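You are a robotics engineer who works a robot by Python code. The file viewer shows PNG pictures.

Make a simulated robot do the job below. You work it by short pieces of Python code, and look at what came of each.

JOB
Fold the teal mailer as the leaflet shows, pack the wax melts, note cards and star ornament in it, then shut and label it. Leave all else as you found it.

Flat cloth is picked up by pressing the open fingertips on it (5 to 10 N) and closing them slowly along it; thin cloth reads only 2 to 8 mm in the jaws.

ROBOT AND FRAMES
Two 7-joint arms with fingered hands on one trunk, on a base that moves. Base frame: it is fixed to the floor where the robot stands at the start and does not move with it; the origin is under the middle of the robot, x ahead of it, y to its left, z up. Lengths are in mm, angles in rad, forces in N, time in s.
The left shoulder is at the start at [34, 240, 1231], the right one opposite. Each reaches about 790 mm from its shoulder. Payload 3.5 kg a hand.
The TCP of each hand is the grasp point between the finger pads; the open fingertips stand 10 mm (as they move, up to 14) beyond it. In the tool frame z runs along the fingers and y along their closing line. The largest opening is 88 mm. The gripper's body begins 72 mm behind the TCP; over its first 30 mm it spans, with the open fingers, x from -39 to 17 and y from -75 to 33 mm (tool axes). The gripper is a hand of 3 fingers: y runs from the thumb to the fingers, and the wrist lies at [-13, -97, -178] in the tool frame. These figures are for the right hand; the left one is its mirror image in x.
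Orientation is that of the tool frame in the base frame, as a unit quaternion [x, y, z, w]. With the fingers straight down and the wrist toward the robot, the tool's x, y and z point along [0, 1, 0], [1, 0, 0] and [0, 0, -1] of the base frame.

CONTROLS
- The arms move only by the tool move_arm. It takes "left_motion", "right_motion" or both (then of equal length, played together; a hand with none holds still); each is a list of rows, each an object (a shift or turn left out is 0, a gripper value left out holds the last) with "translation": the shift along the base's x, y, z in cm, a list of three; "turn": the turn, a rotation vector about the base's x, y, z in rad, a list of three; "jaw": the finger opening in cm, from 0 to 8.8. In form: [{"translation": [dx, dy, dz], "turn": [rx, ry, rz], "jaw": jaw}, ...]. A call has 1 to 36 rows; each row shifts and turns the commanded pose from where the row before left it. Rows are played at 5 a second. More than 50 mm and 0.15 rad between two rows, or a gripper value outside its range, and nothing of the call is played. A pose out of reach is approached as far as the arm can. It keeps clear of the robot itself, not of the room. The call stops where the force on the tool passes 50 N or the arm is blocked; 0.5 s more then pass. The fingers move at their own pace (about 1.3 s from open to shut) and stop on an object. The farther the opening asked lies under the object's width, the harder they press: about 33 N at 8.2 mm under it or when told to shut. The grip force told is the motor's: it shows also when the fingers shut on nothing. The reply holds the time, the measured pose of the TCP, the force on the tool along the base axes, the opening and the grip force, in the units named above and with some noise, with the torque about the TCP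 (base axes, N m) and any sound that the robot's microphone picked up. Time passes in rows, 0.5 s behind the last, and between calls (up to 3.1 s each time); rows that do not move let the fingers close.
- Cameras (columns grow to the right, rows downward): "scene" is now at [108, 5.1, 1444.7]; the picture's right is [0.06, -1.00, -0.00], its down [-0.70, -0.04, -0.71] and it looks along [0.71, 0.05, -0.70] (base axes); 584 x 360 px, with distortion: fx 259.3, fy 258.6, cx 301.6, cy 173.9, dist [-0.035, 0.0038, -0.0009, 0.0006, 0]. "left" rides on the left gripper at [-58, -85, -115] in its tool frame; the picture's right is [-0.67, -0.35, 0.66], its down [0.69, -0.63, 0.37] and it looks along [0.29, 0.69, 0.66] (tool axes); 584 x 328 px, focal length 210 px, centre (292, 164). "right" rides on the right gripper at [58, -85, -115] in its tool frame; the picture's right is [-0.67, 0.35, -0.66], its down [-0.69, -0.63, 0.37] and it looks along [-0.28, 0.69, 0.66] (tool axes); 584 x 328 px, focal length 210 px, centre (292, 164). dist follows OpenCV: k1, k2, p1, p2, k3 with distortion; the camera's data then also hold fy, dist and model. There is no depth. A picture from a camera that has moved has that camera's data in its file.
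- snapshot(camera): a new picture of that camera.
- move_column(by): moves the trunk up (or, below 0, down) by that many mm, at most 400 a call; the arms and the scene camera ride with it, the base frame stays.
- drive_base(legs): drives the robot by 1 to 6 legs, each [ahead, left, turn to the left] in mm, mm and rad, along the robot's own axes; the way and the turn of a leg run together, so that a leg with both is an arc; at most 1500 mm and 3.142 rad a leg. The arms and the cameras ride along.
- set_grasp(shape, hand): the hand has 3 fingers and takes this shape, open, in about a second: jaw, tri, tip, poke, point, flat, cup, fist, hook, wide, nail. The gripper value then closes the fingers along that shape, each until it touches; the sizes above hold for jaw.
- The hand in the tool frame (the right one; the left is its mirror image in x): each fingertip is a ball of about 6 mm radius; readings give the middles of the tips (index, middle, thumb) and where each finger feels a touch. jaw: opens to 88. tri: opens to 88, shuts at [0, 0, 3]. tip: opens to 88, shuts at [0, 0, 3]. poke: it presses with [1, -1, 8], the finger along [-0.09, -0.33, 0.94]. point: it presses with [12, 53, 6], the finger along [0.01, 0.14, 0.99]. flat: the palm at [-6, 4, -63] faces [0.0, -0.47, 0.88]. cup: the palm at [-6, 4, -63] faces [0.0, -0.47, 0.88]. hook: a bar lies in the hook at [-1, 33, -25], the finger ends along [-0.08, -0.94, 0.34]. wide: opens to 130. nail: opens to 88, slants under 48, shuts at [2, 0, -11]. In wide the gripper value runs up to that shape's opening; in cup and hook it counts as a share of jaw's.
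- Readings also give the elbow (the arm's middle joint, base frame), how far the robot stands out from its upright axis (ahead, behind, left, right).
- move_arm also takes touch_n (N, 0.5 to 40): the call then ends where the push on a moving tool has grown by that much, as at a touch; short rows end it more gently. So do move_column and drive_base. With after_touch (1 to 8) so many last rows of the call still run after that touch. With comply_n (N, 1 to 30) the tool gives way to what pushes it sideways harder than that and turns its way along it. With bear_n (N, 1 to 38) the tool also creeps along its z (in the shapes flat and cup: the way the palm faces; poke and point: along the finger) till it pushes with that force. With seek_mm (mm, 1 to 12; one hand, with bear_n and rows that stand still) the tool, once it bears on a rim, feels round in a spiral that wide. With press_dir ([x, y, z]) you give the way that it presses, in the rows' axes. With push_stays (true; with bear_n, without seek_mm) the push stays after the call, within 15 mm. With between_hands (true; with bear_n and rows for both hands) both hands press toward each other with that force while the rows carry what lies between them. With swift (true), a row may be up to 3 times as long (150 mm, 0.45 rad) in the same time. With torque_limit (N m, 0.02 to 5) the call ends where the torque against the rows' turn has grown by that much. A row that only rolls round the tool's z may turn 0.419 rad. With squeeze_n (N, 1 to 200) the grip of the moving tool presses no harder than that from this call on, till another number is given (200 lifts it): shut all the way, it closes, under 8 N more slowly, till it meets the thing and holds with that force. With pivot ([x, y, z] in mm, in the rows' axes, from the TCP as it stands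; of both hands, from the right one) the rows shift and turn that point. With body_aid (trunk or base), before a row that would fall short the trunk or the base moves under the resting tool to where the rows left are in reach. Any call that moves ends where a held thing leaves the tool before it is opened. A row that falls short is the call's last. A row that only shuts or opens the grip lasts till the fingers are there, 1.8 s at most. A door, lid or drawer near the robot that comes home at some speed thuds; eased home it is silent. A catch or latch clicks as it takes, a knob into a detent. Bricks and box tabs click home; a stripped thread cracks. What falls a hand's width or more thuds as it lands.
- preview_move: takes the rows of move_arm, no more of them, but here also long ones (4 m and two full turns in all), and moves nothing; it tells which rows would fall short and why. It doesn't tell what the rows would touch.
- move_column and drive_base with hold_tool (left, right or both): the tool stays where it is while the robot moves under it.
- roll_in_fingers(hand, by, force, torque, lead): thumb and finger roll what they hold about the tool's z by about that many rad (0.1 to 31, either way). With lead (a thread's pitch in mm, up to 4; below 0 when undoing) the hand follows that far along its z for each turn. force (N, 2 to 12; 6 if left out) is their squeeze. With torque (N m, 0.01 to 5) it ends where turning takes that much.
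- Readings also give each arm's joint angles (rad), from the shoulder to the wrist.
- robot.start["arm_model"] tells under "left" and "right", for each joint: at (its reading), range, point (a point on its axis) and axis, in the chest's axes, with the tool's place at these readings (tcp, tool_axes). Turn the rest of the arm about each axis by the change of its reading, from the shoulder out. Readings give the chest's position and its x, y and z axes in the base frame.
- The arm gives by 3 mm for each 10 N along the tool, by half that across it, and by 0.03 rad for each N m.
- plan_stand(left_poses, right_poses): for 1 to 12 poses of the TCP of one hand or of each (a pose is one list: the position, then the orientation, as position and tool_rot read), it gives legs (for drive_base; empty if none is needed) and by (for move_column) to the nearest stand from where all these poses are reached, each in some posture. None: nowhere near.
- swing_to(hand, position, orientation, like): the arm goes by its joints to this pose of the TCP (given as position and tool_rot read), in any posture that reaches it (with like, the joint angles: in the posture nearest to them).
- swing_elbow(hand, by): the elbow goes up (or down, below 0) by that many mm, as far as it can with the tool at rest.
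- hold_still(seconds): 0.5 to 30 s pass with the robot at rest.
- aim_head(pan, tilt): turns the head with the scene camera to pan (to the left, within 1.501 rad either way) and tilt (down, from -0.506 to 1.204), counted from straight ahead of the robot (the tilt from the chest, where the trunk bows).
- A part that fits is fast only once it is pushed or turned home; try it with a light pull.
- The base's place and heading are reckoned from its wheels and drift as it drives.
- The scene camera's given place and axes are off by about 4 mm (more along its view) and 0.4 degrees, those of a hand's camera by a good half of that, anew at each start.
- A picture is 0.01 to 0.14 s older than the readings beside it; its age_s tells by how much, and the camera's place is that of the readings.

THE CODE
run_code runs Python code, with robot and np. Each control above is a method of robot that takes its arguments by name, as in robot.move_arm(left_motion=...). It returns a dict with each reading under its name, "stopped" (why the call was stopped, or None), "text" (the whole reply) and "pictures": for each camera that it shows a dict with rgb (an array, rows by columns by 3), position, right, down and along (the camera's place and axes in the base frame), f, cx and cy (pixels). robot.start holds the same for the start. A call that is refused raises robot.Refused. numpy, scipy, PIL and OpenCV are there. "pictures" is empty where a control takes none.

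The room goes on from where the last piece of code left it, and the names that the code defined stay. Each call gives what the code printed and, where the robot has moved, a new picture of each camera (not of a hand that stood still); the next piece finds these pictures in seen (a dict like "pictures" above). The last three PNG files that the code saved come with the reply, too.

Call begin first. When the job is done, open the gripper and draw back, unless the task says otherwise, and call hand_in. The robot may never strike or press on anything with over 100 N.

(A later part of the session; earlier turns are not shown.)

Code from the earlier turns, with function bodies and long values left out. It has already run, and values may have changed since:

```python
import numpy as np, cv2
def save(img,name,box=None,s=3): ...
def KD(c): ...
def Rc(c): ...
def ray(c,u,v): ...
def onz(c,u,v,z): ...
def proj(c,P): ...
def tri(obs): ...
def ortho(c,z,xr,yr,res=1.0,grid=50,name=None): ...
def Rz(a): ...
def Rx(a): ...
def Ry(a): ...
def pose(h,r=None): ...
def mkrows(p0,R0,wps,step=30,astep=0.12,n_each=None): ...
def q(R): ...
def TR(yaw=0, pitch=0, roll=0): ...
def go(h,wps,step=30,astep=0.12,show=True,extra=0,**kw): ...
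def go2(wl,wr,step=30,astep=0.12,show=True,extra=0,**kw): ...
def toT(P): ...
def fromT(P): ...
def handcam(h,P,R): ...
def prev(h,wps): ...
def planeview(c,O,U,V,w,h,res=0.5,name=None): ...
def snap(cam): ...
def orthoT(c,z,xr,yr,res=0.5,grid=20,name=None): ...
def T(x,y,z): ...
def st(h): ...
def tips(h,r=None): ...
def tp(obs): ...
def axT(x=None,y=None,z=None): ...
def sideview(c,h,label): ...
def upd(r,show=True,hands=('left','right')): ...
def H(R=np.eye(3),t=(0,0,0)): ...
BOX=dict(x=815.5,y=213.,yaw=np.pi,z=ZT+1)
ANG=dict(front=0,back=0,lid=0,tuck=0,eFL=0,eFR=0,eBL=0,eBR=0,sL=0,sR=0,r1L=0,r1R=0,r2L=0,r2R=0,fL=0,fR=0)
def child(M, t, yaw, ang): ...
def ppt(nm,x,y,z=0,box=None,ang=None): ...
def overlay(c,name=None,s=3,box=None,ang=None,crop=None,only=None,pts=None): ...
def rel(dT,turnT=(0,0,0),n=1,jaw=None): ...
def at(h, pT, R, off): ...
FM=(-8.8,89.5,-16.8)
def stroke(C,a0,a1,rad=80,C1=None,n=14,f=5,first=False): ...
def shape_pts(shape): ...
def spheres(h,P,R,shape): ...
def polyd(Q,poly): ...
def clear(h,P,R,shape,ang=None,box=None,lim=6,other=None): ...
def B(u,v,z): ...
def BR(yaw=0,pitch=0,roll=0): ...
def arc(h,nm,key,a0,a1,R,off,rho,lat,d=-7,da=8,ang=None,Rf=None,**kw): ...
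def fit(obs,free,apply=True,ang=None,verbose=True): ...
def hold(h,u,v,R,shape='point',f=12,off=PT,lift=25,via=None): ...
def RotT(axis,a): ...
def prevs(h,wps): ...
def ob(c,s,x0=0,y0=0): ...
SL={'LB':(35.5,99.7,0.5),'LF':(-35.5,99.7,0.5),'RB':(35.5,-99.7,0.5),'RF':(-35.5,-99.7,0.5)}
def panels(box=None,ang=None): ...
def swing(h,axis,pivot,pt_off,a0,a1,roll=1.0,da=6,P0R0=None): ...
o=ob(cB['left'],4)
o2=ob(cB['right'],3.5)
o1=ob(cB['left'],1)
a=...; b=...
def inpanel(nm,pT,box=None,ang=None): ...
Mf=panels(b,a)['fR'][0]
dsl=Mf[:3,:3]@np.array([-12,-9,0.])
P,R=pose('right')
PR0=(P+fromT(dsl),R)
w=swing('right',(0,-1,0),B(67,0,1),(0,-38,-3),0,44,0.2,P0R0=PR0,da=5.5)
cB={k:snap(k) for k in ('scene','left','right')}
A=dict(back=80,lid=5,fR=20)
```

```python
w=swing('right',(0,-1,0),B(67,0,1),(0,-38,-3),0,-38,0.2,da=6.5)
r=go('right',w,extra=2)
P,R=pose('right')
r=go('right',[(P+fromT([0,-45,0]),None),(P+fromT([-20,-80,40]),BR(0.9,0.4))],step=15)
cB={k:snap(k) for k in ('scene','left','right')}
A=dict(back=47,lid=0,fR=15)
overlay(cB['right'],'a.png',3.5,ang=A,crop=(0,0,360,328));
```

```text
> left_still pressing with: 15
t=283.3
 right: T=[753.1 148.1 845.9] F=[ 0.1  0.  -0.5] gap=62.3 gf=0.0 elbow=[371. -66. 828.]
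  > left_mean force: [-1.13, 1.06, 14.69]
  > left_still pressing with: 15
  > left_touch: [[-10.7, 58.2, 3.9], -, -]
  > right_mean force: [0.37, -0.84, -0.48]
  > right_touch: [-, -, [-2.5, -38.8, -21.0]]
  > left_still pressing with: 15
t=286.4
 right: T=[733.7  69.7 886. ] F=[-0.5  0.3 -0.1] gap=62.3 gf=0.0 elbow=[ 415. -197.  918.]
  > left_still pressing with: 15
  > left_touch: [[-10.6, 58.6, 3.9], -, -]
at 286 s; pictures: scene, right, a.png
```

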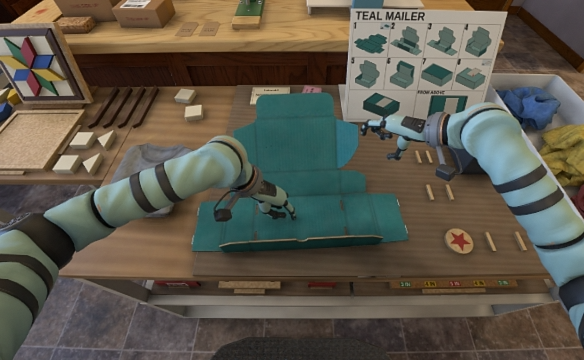

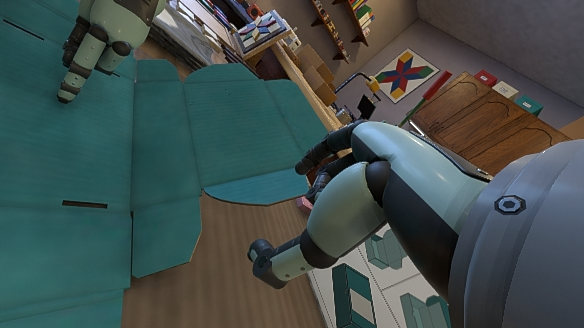

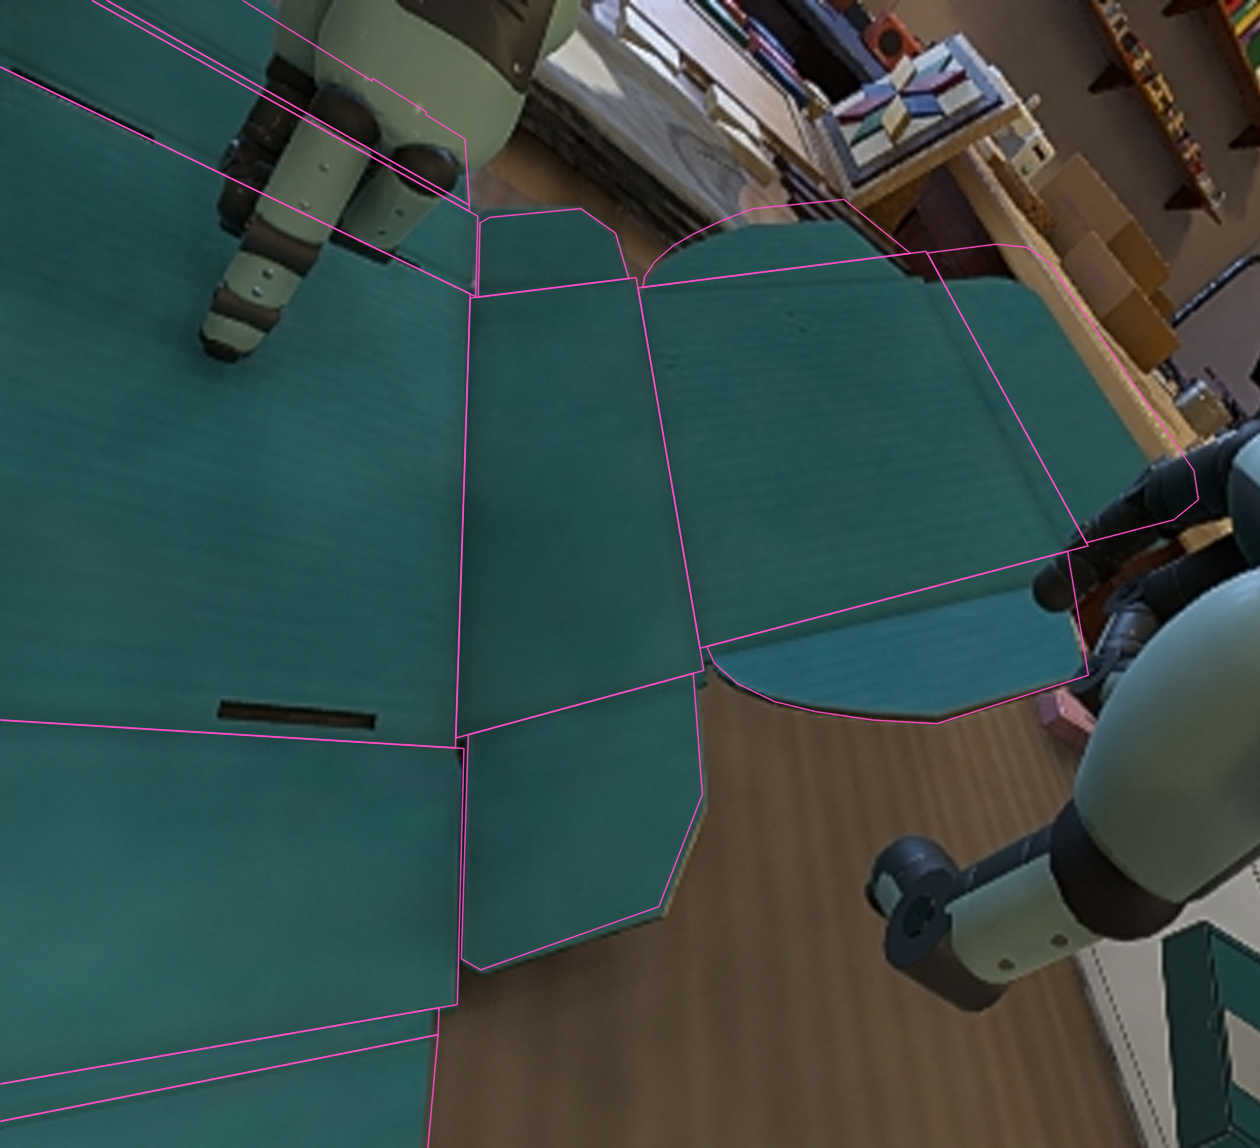

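```python
o2=ob(cB['right'],3.5)
fit([o2('base',SL['RB'],297,715),o2('base',(-35.5,101.5,0),82,104),o2('back',(64.5,-103.5,1),705,684),o2('eBR',(38,59,1),706,806),o2('eBR',(63,45.5,1),663,914),o2('lid',(0,-95.5,1),708,660),o2('lid',(131,95.5,1),922,279),o2('fL',(55,-104,1),842,221),o2('fR',(55,58,1),935,716),o2('fR',(55,104,1),1085,672),o2('eBL',(63,-45.5,1),580,208)],['x','y','yaw','back','lid','fR'],ang=dict(back=45,lid=-5,fR=25))
for pit in (0,0.15,0.25):
  RH=BR(-1.5,pit); PH=at('left',B(-2,75,8),RH,FM)
  print(pit,prevs('left',[(PH,RH)]),[clear('left',PH,RH,'flat',dict(back=b_,lid=l_),lim=8) for b_,l_ in ((132,15),(120,30))])
HK=(-1,29,-12)
def hookpose(th,lid,v=-20):
    t=(th-45)/87
    R=BR(0.25+0.75*t,0.0+0.25*t)
    p=ppt('tuck',42,v,-7.5,ang=dict(back=th,lid=lid)); return (at('right',p,R,HK),R)
w=[hookpose(th,l) for th,l in ((45,-4),(55,5),(70,12),(90,14),(105,15),(120,17),(132,18))]
for (P,R),(th,l) in zip(w,((45,-4),(55,5),(70,12),(90,14),(105,15),(120,17),(132,18))):
    print(th,toT(P).round(),clear('right',P,R,'hook',dict(back=th,lid=l),other=('left',PH,RH,'flat')))
print(prevs('right',[(w[0][0]+[0,0,60],w[0][1])]+w))
```

```text
{'x': 615.8, 'y': 231.3, 'yaw': 0.062, 'back': 40.4, 'lid': 2.9, 'fR': 24.6} res [0.9 3.7 0.6 0.6 0.4 1.7 0.6 0.5 0.2 0.6 2.2]
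0 every row is in reach [[('base', 'idx3', 0.2), ('base', 'mid3', 0.2), ('fL', 'idx1', 4.8), ('fL', 'mid1', -1.6), ('fL', 'palm', -4.3), ('table', 'idx3', 2.2), ('table', 'mid3', 2.2)], [('base', 'idx3', 0.2), ('base', 'mid3', 0.2), ('fL', 'palm', 1.5), ('table', 'idx3', 2.2), ('table', 'mid3', 2.2)]]
0.15 every row is in reach [[('base', 'idx2', 5.9), ('base', 'idx3', -1.7), ('base', 'mid2', 7.4), ('base', 'mid3', 0.2), ('table', 'idx2', 7.9), ('table', 'idx3', 0.3), ('table', 'mid3', 2.2)], [('base', 'idx2', 5.9), ('base', 'idx3', -1.7), ('base', 'mid2', 7.4), ('base', 'mid3', 0.2), ('table', 'idx2', 7.9), ('table', 'idx3', 0.3), ('table', 'mid3', 2.2)]]
0.25 every row is in reach [[('base', 'idx2', 3.6), ('base', 'idx3', -2.9), ('base', 'mid2', 6.0), ('base', 'mid3', 0.2), ('sL', 'idx2', 6.9), ('sL', 'idx3', 6.9), ('table', 'idx2', 5.6), ('table', 'idx3', -0.9), ('table', 'mid3', 2.2)], [('base', 'idx2', 3.6), ('base', 'idx3', -2.9), ('base', 'mid2', 6.0), ('base', 'mid3', 0.2), ('sL', 'idx2', 6.9), ('sL', 'idx3', 6.9), ('table', 'idx2', 5.6), ('table', 'idx3', -0.9), ('table', 'mid3', 2.2)]]
45 [837. 219. 891.] [('tuck', 'idx2', 0.3), ('tuck', 'idx3', -2.9), ('tuck', 'mid3', 4.7), ('tuck', 'th3', 2.3)]
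55 [787. 213. 936.] [('tuck', 'idx2', 4.0), ('tuck', 'idx3', -3.6), ('tuck', 'mid3', 5.2), ('tuck', 'th3', 1.3)]
70 [713. 206. 967.] [('tuck', 'idx3', -4.3), ('tuck', 'mid3', 5.5), ('tuck', 'th3', 2.8)]
90 [628. 197. 969.] [('tuck', 'idx3', -4.6), ('tuck', 'mid3', 5.5)]
105 [569. 191. 949.] [('tuck', 'idx3', -4.2), ('tuck', 'mid3', 4.9)]
120 [515. 185. 911.] [('tuck', 'idx3', -3.1), ('tuck', 'mid3', 3.5)]
132 [482. 182. 872.] [('tuck', 'idx3', -1.8), ('tuck', 'mid3', 2.0)]
right hand would fall short: row 7, 8 (row 7: joint 4 at its end (1 is at the shoulder); short by 50.0 mm and 0.105 rad; the last pose is in reach with the trunk moved by 50.0 mm; with body_aid the robot looks for a place from which the rows are in reach)
at 286 s; pictures: scene
```

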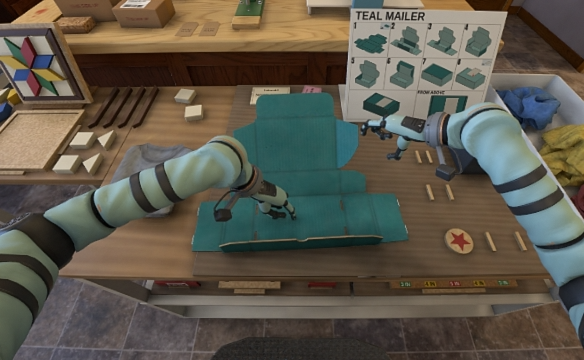

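```python
r=go('left',[(pose('left')[0]+fromT([0,0,30]),None),(pose('left')[0]+fromT([-10,80,70]),None)],show=False)
r=upd(robot.move_column(by=60))
r=upd(robot.set_grasp(shape='flat',hand='left'),False)
r=upd(robot.set_grasp(shape='hook',hand='right'),False)
print(r['right_fingertips'],r['chest position'])
def hookpose(th,lid,v=-10):
    t=(th-40)/92
    R=BR(0.25+0.45*t,0.1+0.1*t)
    p=ppt('tuck',43,v,-8.5,ang=dict(back=th,lid=lid)); return (at('right',p,R,HK),R)
TL=((40,3),(50,10),(70,15),(90,16),(105,17),(120,19),(132,20))
w=[hookpose(th,l) for th,l in TL]
print(prevs('right',[(w[0][0]+fromT([-30,-100,60]),w[0][1]),(w[0][0]+fromT([32,0,25]),w[0][1]),(w[0][0]+fromT([28,0,-3]),w[0][1])]+w))
```

```text
t=289.2
 left: T=[617.1 383.1 886.9] F=[-0.8  0.1 -0.5] gap=80.8 gf=0.0 elbow=[ 450.  676. 1102.]
 right: T=[733.5  68.8 944.4] F=[0.8 0.6 0.2] gap=62.3 gf=0.1 elbow=[ 409. -219. 1035.]
[[6.5, 28.5, -13.0], [-9.2, 30.2, -8.2], [42.1, 41.1, -35.9]] [235.4, 182.4, 1172.1]
every row is in reach
at 292 s; pictures: scene, right, left
```

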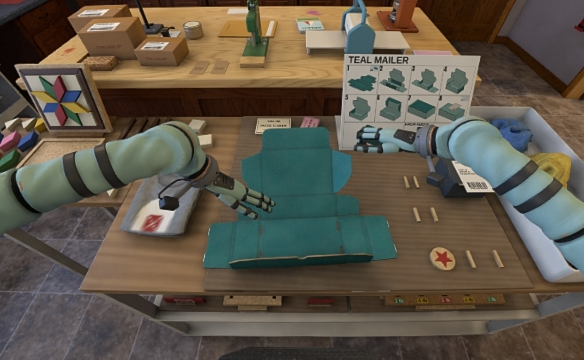

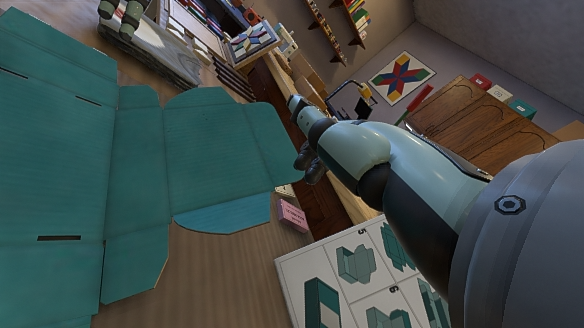

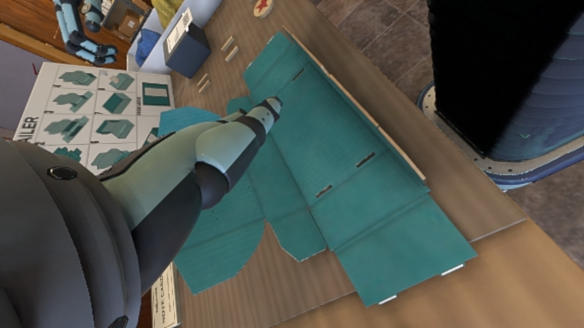

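```python
RH=BR(-1.5,0.12)
hold('left',-2,75,RH,shape='flat',f=13,off=FM,lift=0,via=[(at('left',B(-2,85,70),RH,FM),RH),(at('left',B(-2,75,25),RH,FM),RH)])
for d in ([32,0,25],[28,0,-3],[14,0,-3]):
    print(d,clear('right',w[0][0]+fromT(d),w[0][1],'hook',lim=12))
r=go('right',[(w[0][0]+fromT([-30,-100,70]),w[0][1]),(w[0][0]+fromT([32,0,45]),w[0][1]),(w[0][0]+fromT([30,0,-3]),w[0][1])],step=25)
cB={k:snap(k) for k in ('scene','left','right')}
overlay(cB['right'],'a.png',3.5,crop=(0,0,400,328));
```

```text
t=297.0
 left: T=[590.4 388.  720.7] F=[-1.7  3.2 14.3] gap=0.0 gf=0.1 elbow=[364. 670. 982.]
  > left_mean force: [0.42, 2.34, 7.88]
  > left_still pressing with: 13
  > left_touch: [[-10.3, 80.9, -17.7], [9.1, 91.4, -16.2], -]
  > right_mean force: [0.03, -0.17, -0.16]
[32, 0, 25] []
[28, 0, -3] [('tuck', 'th2', 7.5), ('tuck', 'th3', 7.5)]
[14, 0, -3] [('tuck', 'idx3', 11.2), ('tuck', 'th2', 6.1), ('tuck', 'th3', 1.7)]
  > left_still pressing with: 13
t=300.1
 right: T=[867.2 229.7 885.2] F=[-1.1 -0.2  0.2] gap=39.8 gf=0.0 elbow=[ 527.   12. 1068.]
  > left_still pressing with: 13
  > left_touch: [[-10.3, 78.8, -16.4], [9.3, 88.5, -14.0], -]
at 300 s; pictures: scene, right, left, a.png
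```

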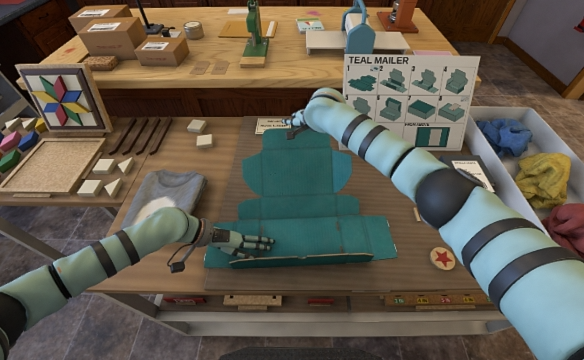

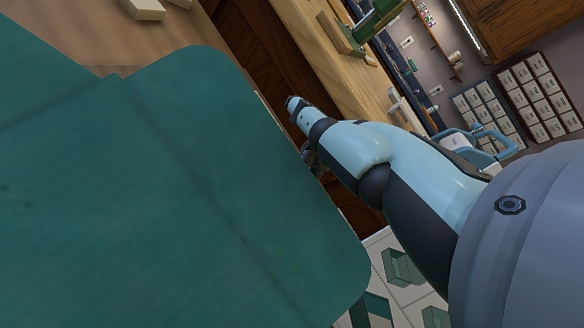

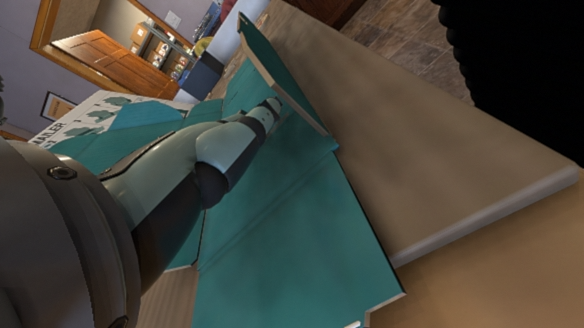

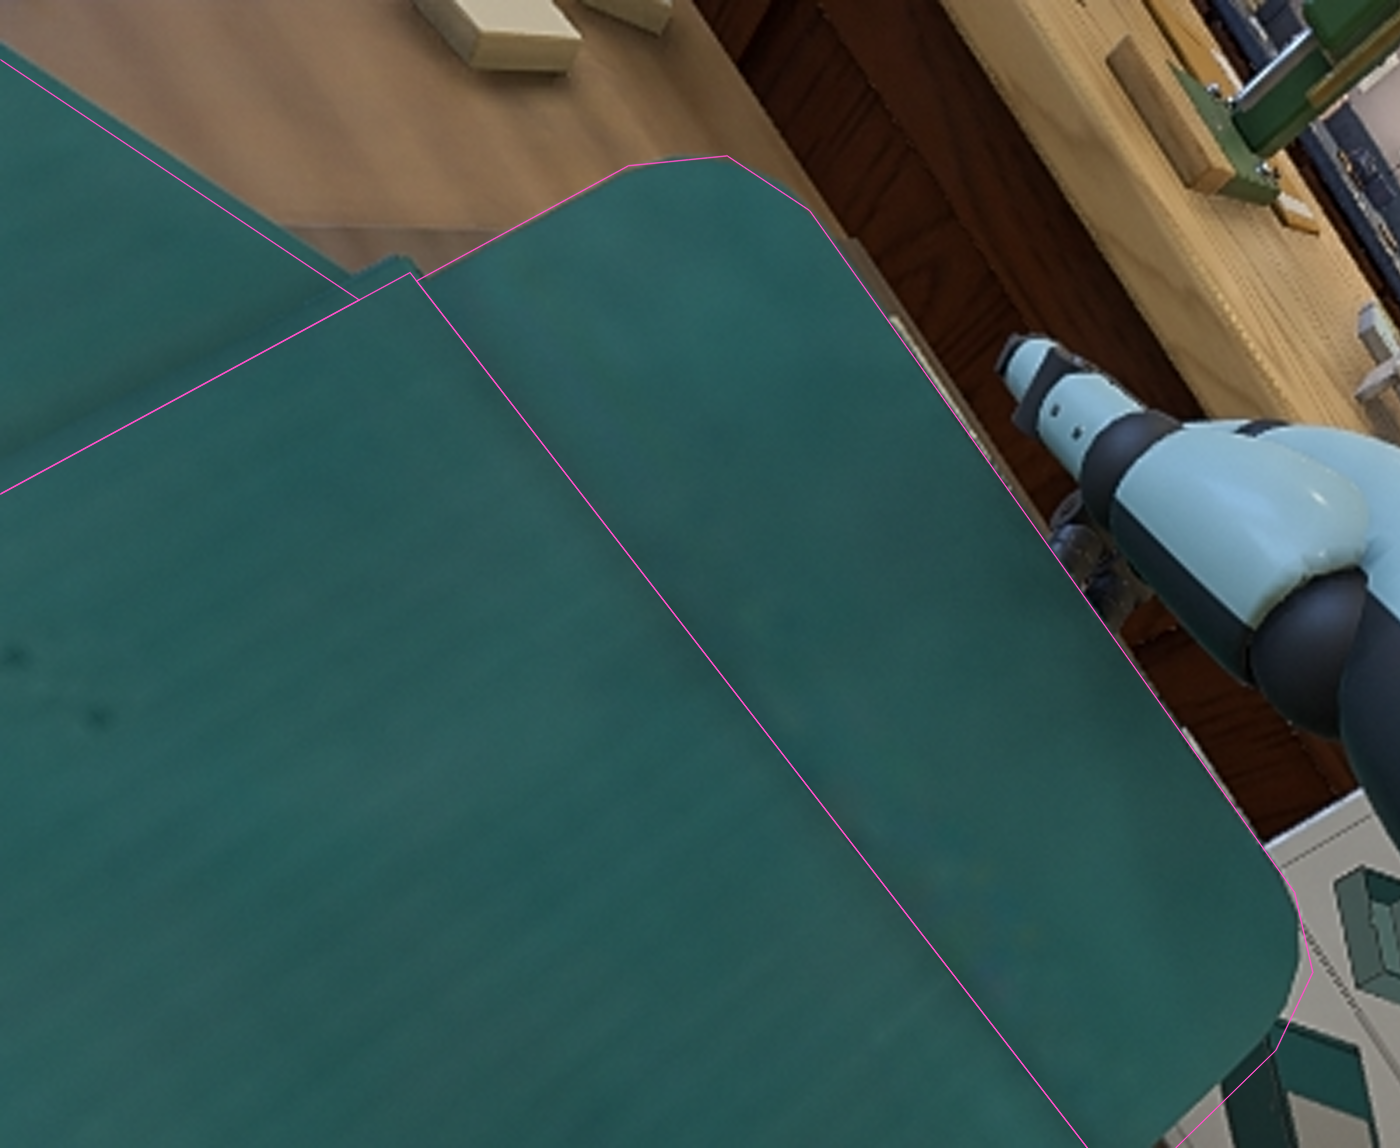

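```python
def lidof(th): return np.interp(th,[t for t,l in TL],[l for t,l in TL])
r=go('right',[(w[0][0]+fromT([14,0,-3]),w[0][1])]+[hookpose(th,lidof(th)) for th in np.arange(40,91,4)],step=20,extra=2)
cB={k:snap(k) for k in ('scene','left','right')}
A=dict(back=88,lid=16)
overlay(cB['right'],'a.png',3,ang=A,crop=(0,0,400,328));overlay(cB['left'],'b.png',3,ang=A,crop=(0,0,400,328));
```

```text
> left_still pressing with: 13
t=305.0
 right: T=[630.3 208.7 969.6] F=[0.9 0.7 1. ] gap=39.8 gf=0.1 elbow=[ 483. -130. 1032.]
  > left_mean force: [-0.67, -1.33, 13.71]
  > left_still pressing with: 13
  > left_touch: [-, [9.2, 89.4, -13.0], -]
  > right_mean force: [0.67, 0.18, 0.08]
  > right_touch: [[9.3, 23.5, -12.0], -, -]
at 305 s; pictures: scene, right, a.png, b.png
```

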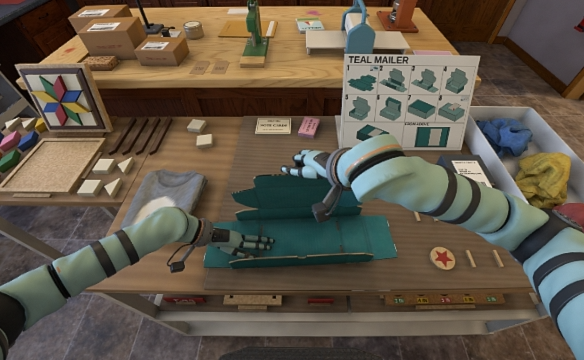

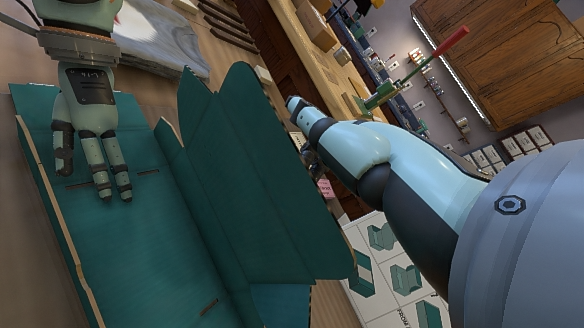

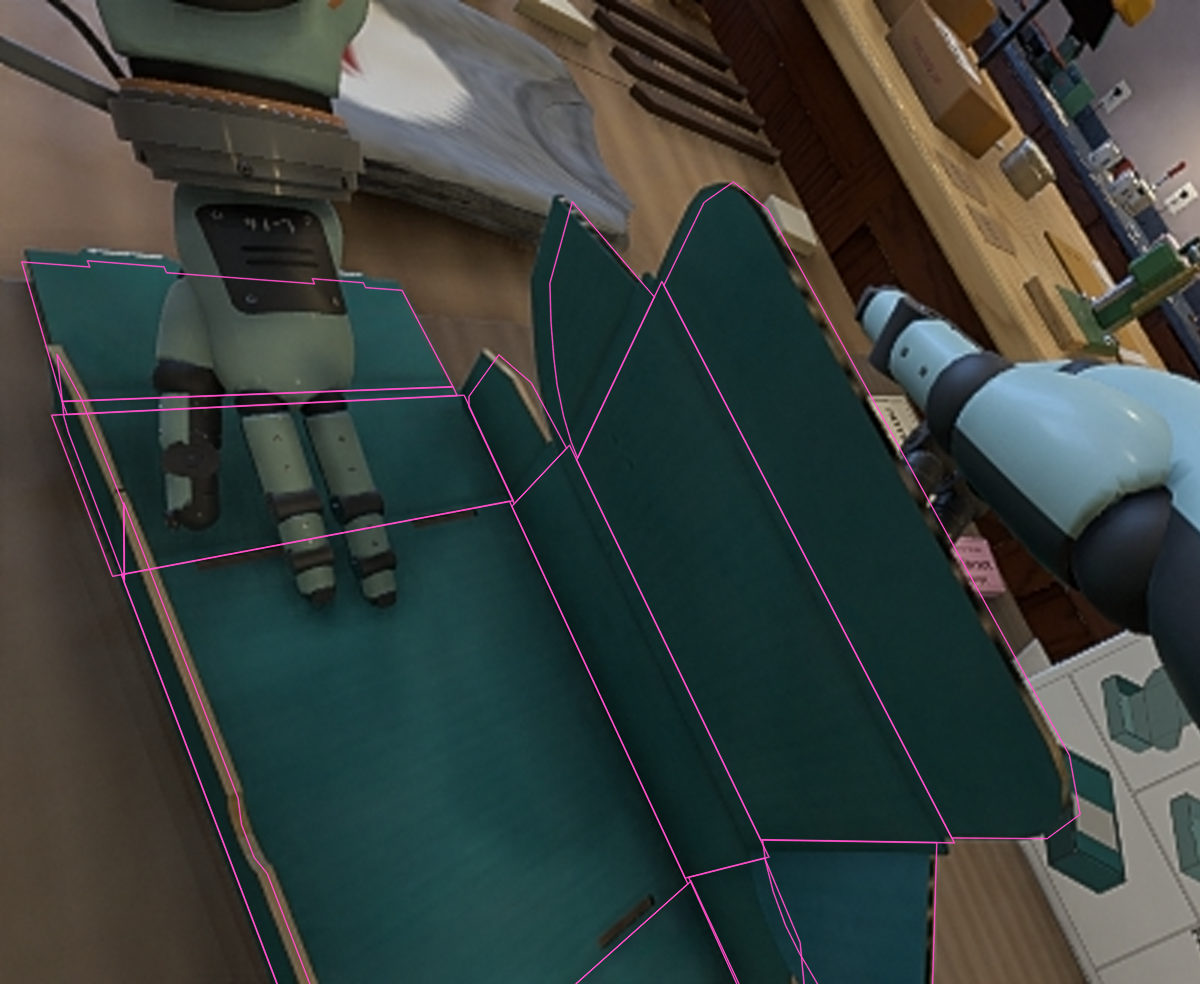

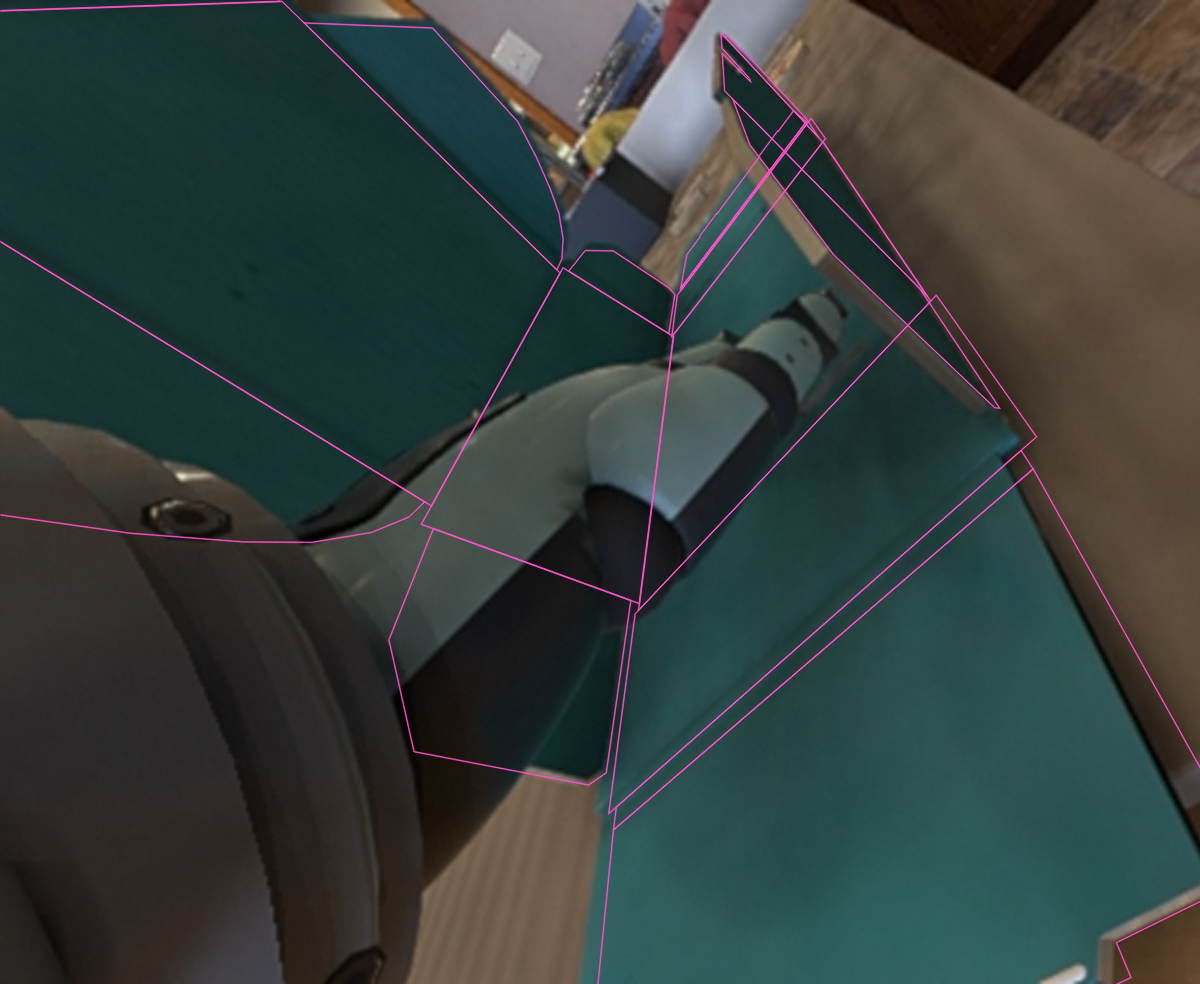

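```python
r=go('right',[hookpose(th,lidof(th)) for th in np.arange(92,113,4)],step=20,extra=2)
cA={k:snap(k) for k in ('left','right')}
A=dict(back=112,lid=lidof(112))
overlay(cA['left'],'a.png',2.5,ang=A,crop=(0,0,400,328));overlay(cA['right'],'b.png',2.5,ang=A,crop=(0,0,400,328));
print(r['right_joint angles'])
```

```text
> left_still pressing with: 13
t=306.8
 right: T=[532.3 200.5 932.6] F=[ 0.8 -1.3  0.9] gap=39.6 gf=0.0 elbow=[ 439. -155.  991.]
  > left_mean force: [0.08, -2.04, 13.17]
  > left_still pressing with: 13
  > left_touch: [-, [9.1, 88.8, -12.9], -]
  > right_mean force: [0.44, 0.17, 0.96]
  > right_touch: [[9.6, 23.7, -8.2], -, -]
[0.78, 0.684, -0.941, 2.477, 0.951, -1.778, 1.436]
at 307 s; pictures: scene, right, a.png, b.png
```

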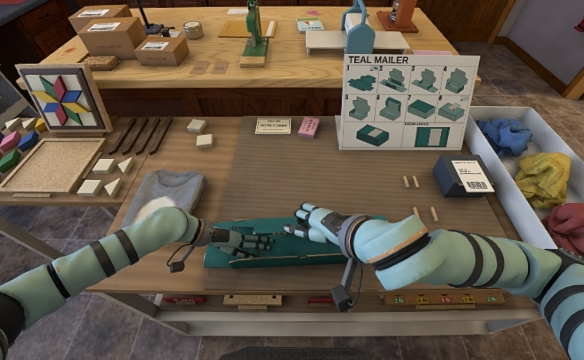

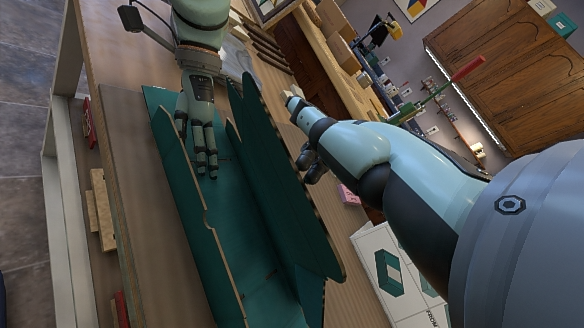

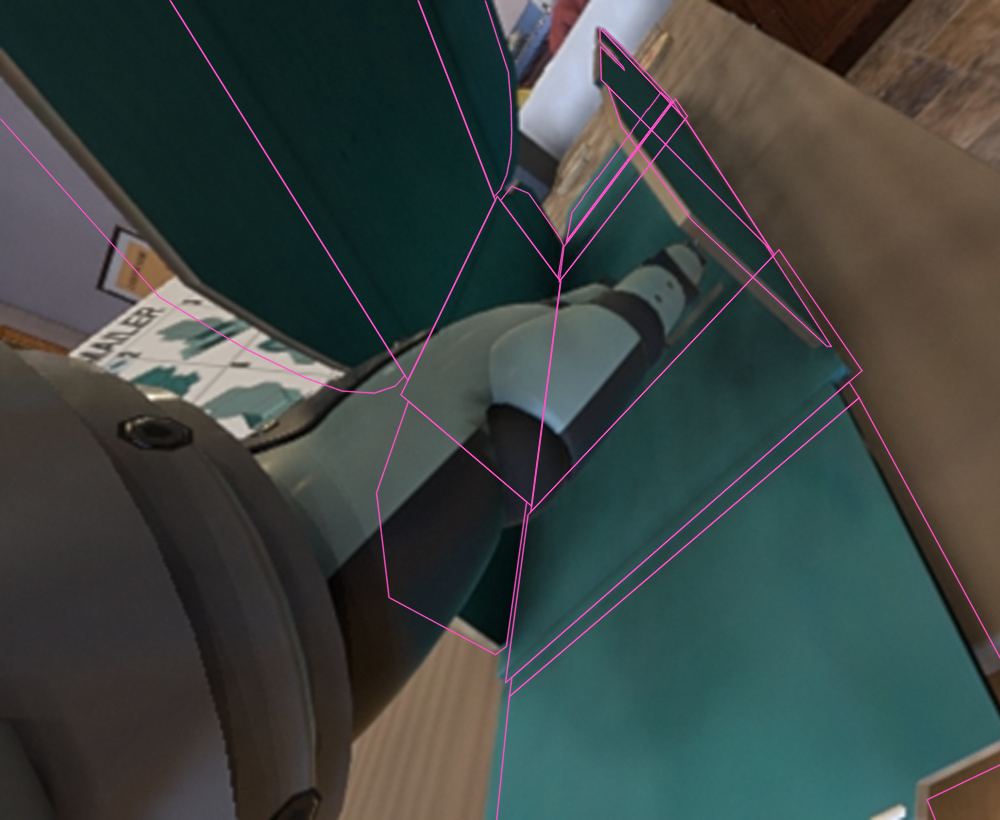

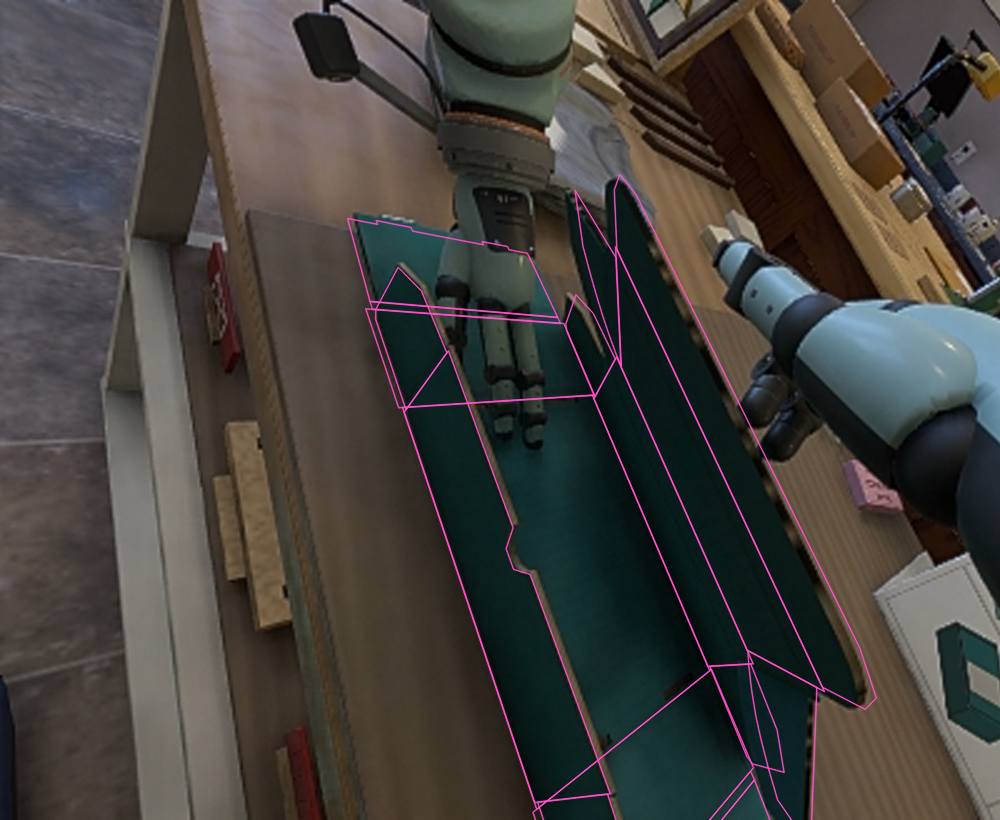

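```python
w=[hookpose(th,lidof(th)) for th in np.arange(116,129.5,3.3)]
print(prevs('right',w))
r=go('right',w,step=20,extra=2)
cA={k:snap(k) for k in ('left','right')}
r=go('right',[hookpose(th,l) for th,l in ((122,17),(115,14),(108,11),(100,8),(92,5),(85,2),(80,0))],step=20,extra=2)
cB={k:snap(k) for k in ('scene','left','right')}
overlay(cA['left'],'a.png',2.5,ang=dict(back=130,lid=20),crop=(0,0,400,328));overlay(cB['right'],'b.png',3,ang=dict(back=88,lid=5),crop=(0,0,400,328));overlay(cB['left'],'c.png',3,ang=dict(back=88,lid=5),crop=(0,0,400,328));
```

```text
every row is in reach
  > left_still pressing with: 13
t=308.7
 right: T=[478.4 197.1 879.9] F=[0.5 0.4 0.6] gap=39.9 gf=0.0 elbow=[231. -70. 870.]
  > left_mean force: [-0.15, -1.39, 12.75]
  > left_still pressing with: 13
  > left_touch: [-, [8.8, 89.1, -13.2], -]
  > right_mean force: [0.63, 0.06, 0.43]
  > right_touch: [[9.5, 24.8, -8.1], -, -]
  > left_still pressing with: 13
t=312.7
 right: T=[709.1 216.8 966.2] F=[ 0.4 -0.2 -1.1] gap=39.9 gf=0.1 elbow=[455. -29. 959.]
  > left_mean force: [-0.37, -1.38, 12.96]
  > left_still pressing with: 13
  > left_touch: [-, [9.1, 87.4, -12.7], -]
  > right_mean force: [-0.08, 0.18, -0.04]
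at 313 s; pictures: scene, right, a.png, b.png, c.png
```

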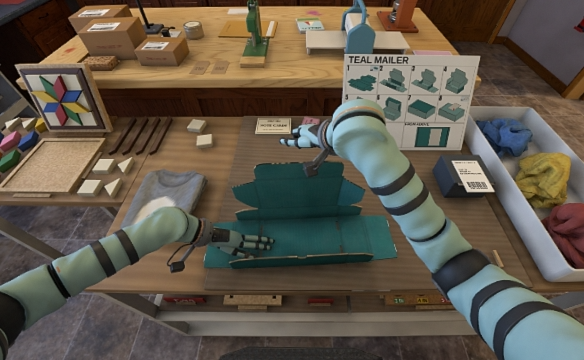

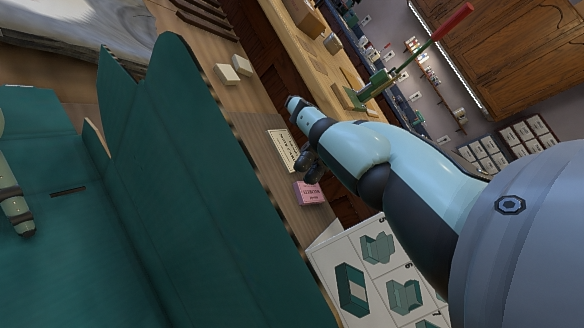

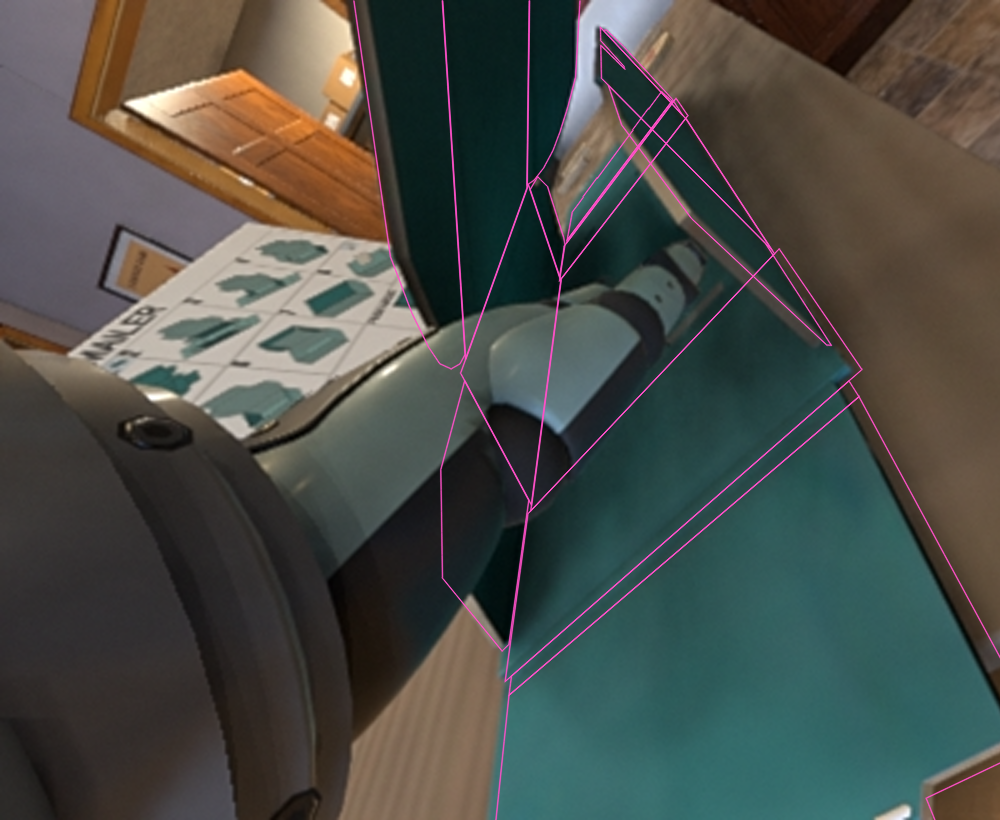

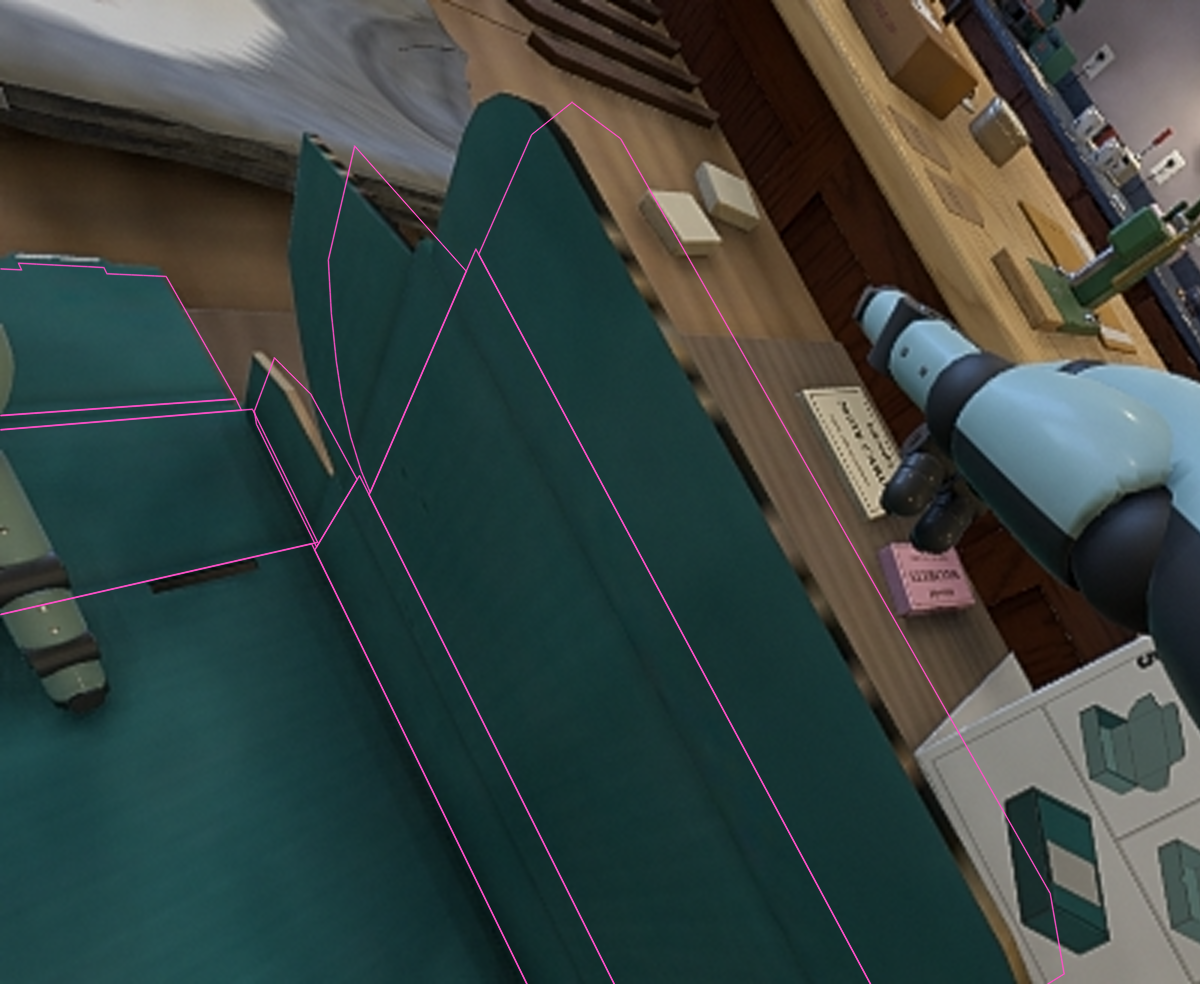

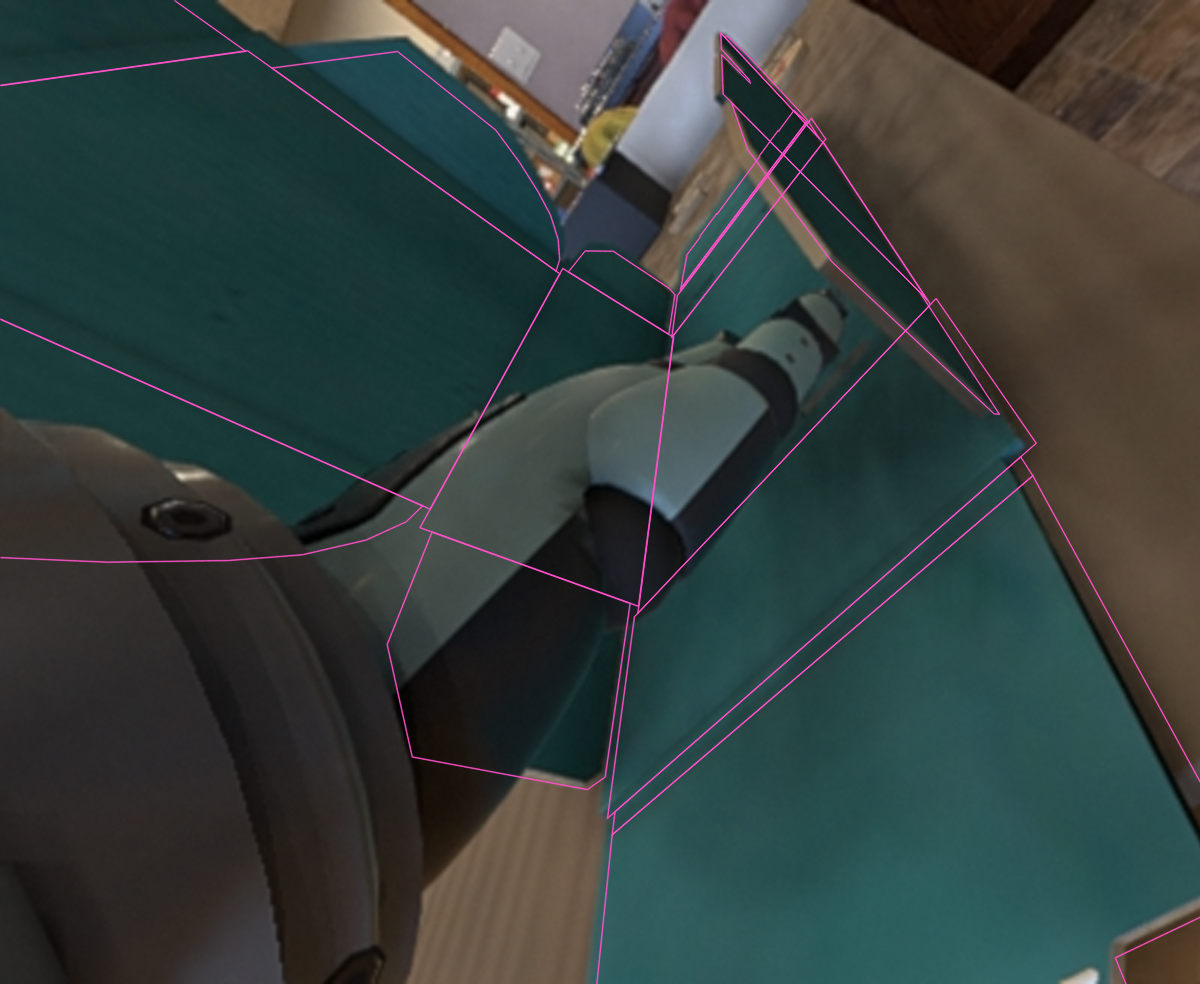

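```python
P,R=pose('right')
Rv=BR(1.25,0.15)
r=go('right',[(P+fromT([5,0,50]),None),(T(690,40,1020),BR(0.7,0.1)),(T(*B(20,-215,130)),Rv)],step=30,show=False)
r=upd(robot.set_grasp(shape='point',hand='right'),False)
cB={k:snap(k) for k in ('scene','left','right')}
ANG.update(back=91,lid=7,fR=24)
overlay(cB['right'],'a.png',3.3,crop=(0,0,400,328));
```

```text
> left_still pressing with: 13
  > left_still pressing with: 13
  > left_still pressing with: 13
at 317 s; pictures: scene, right, a.png
```

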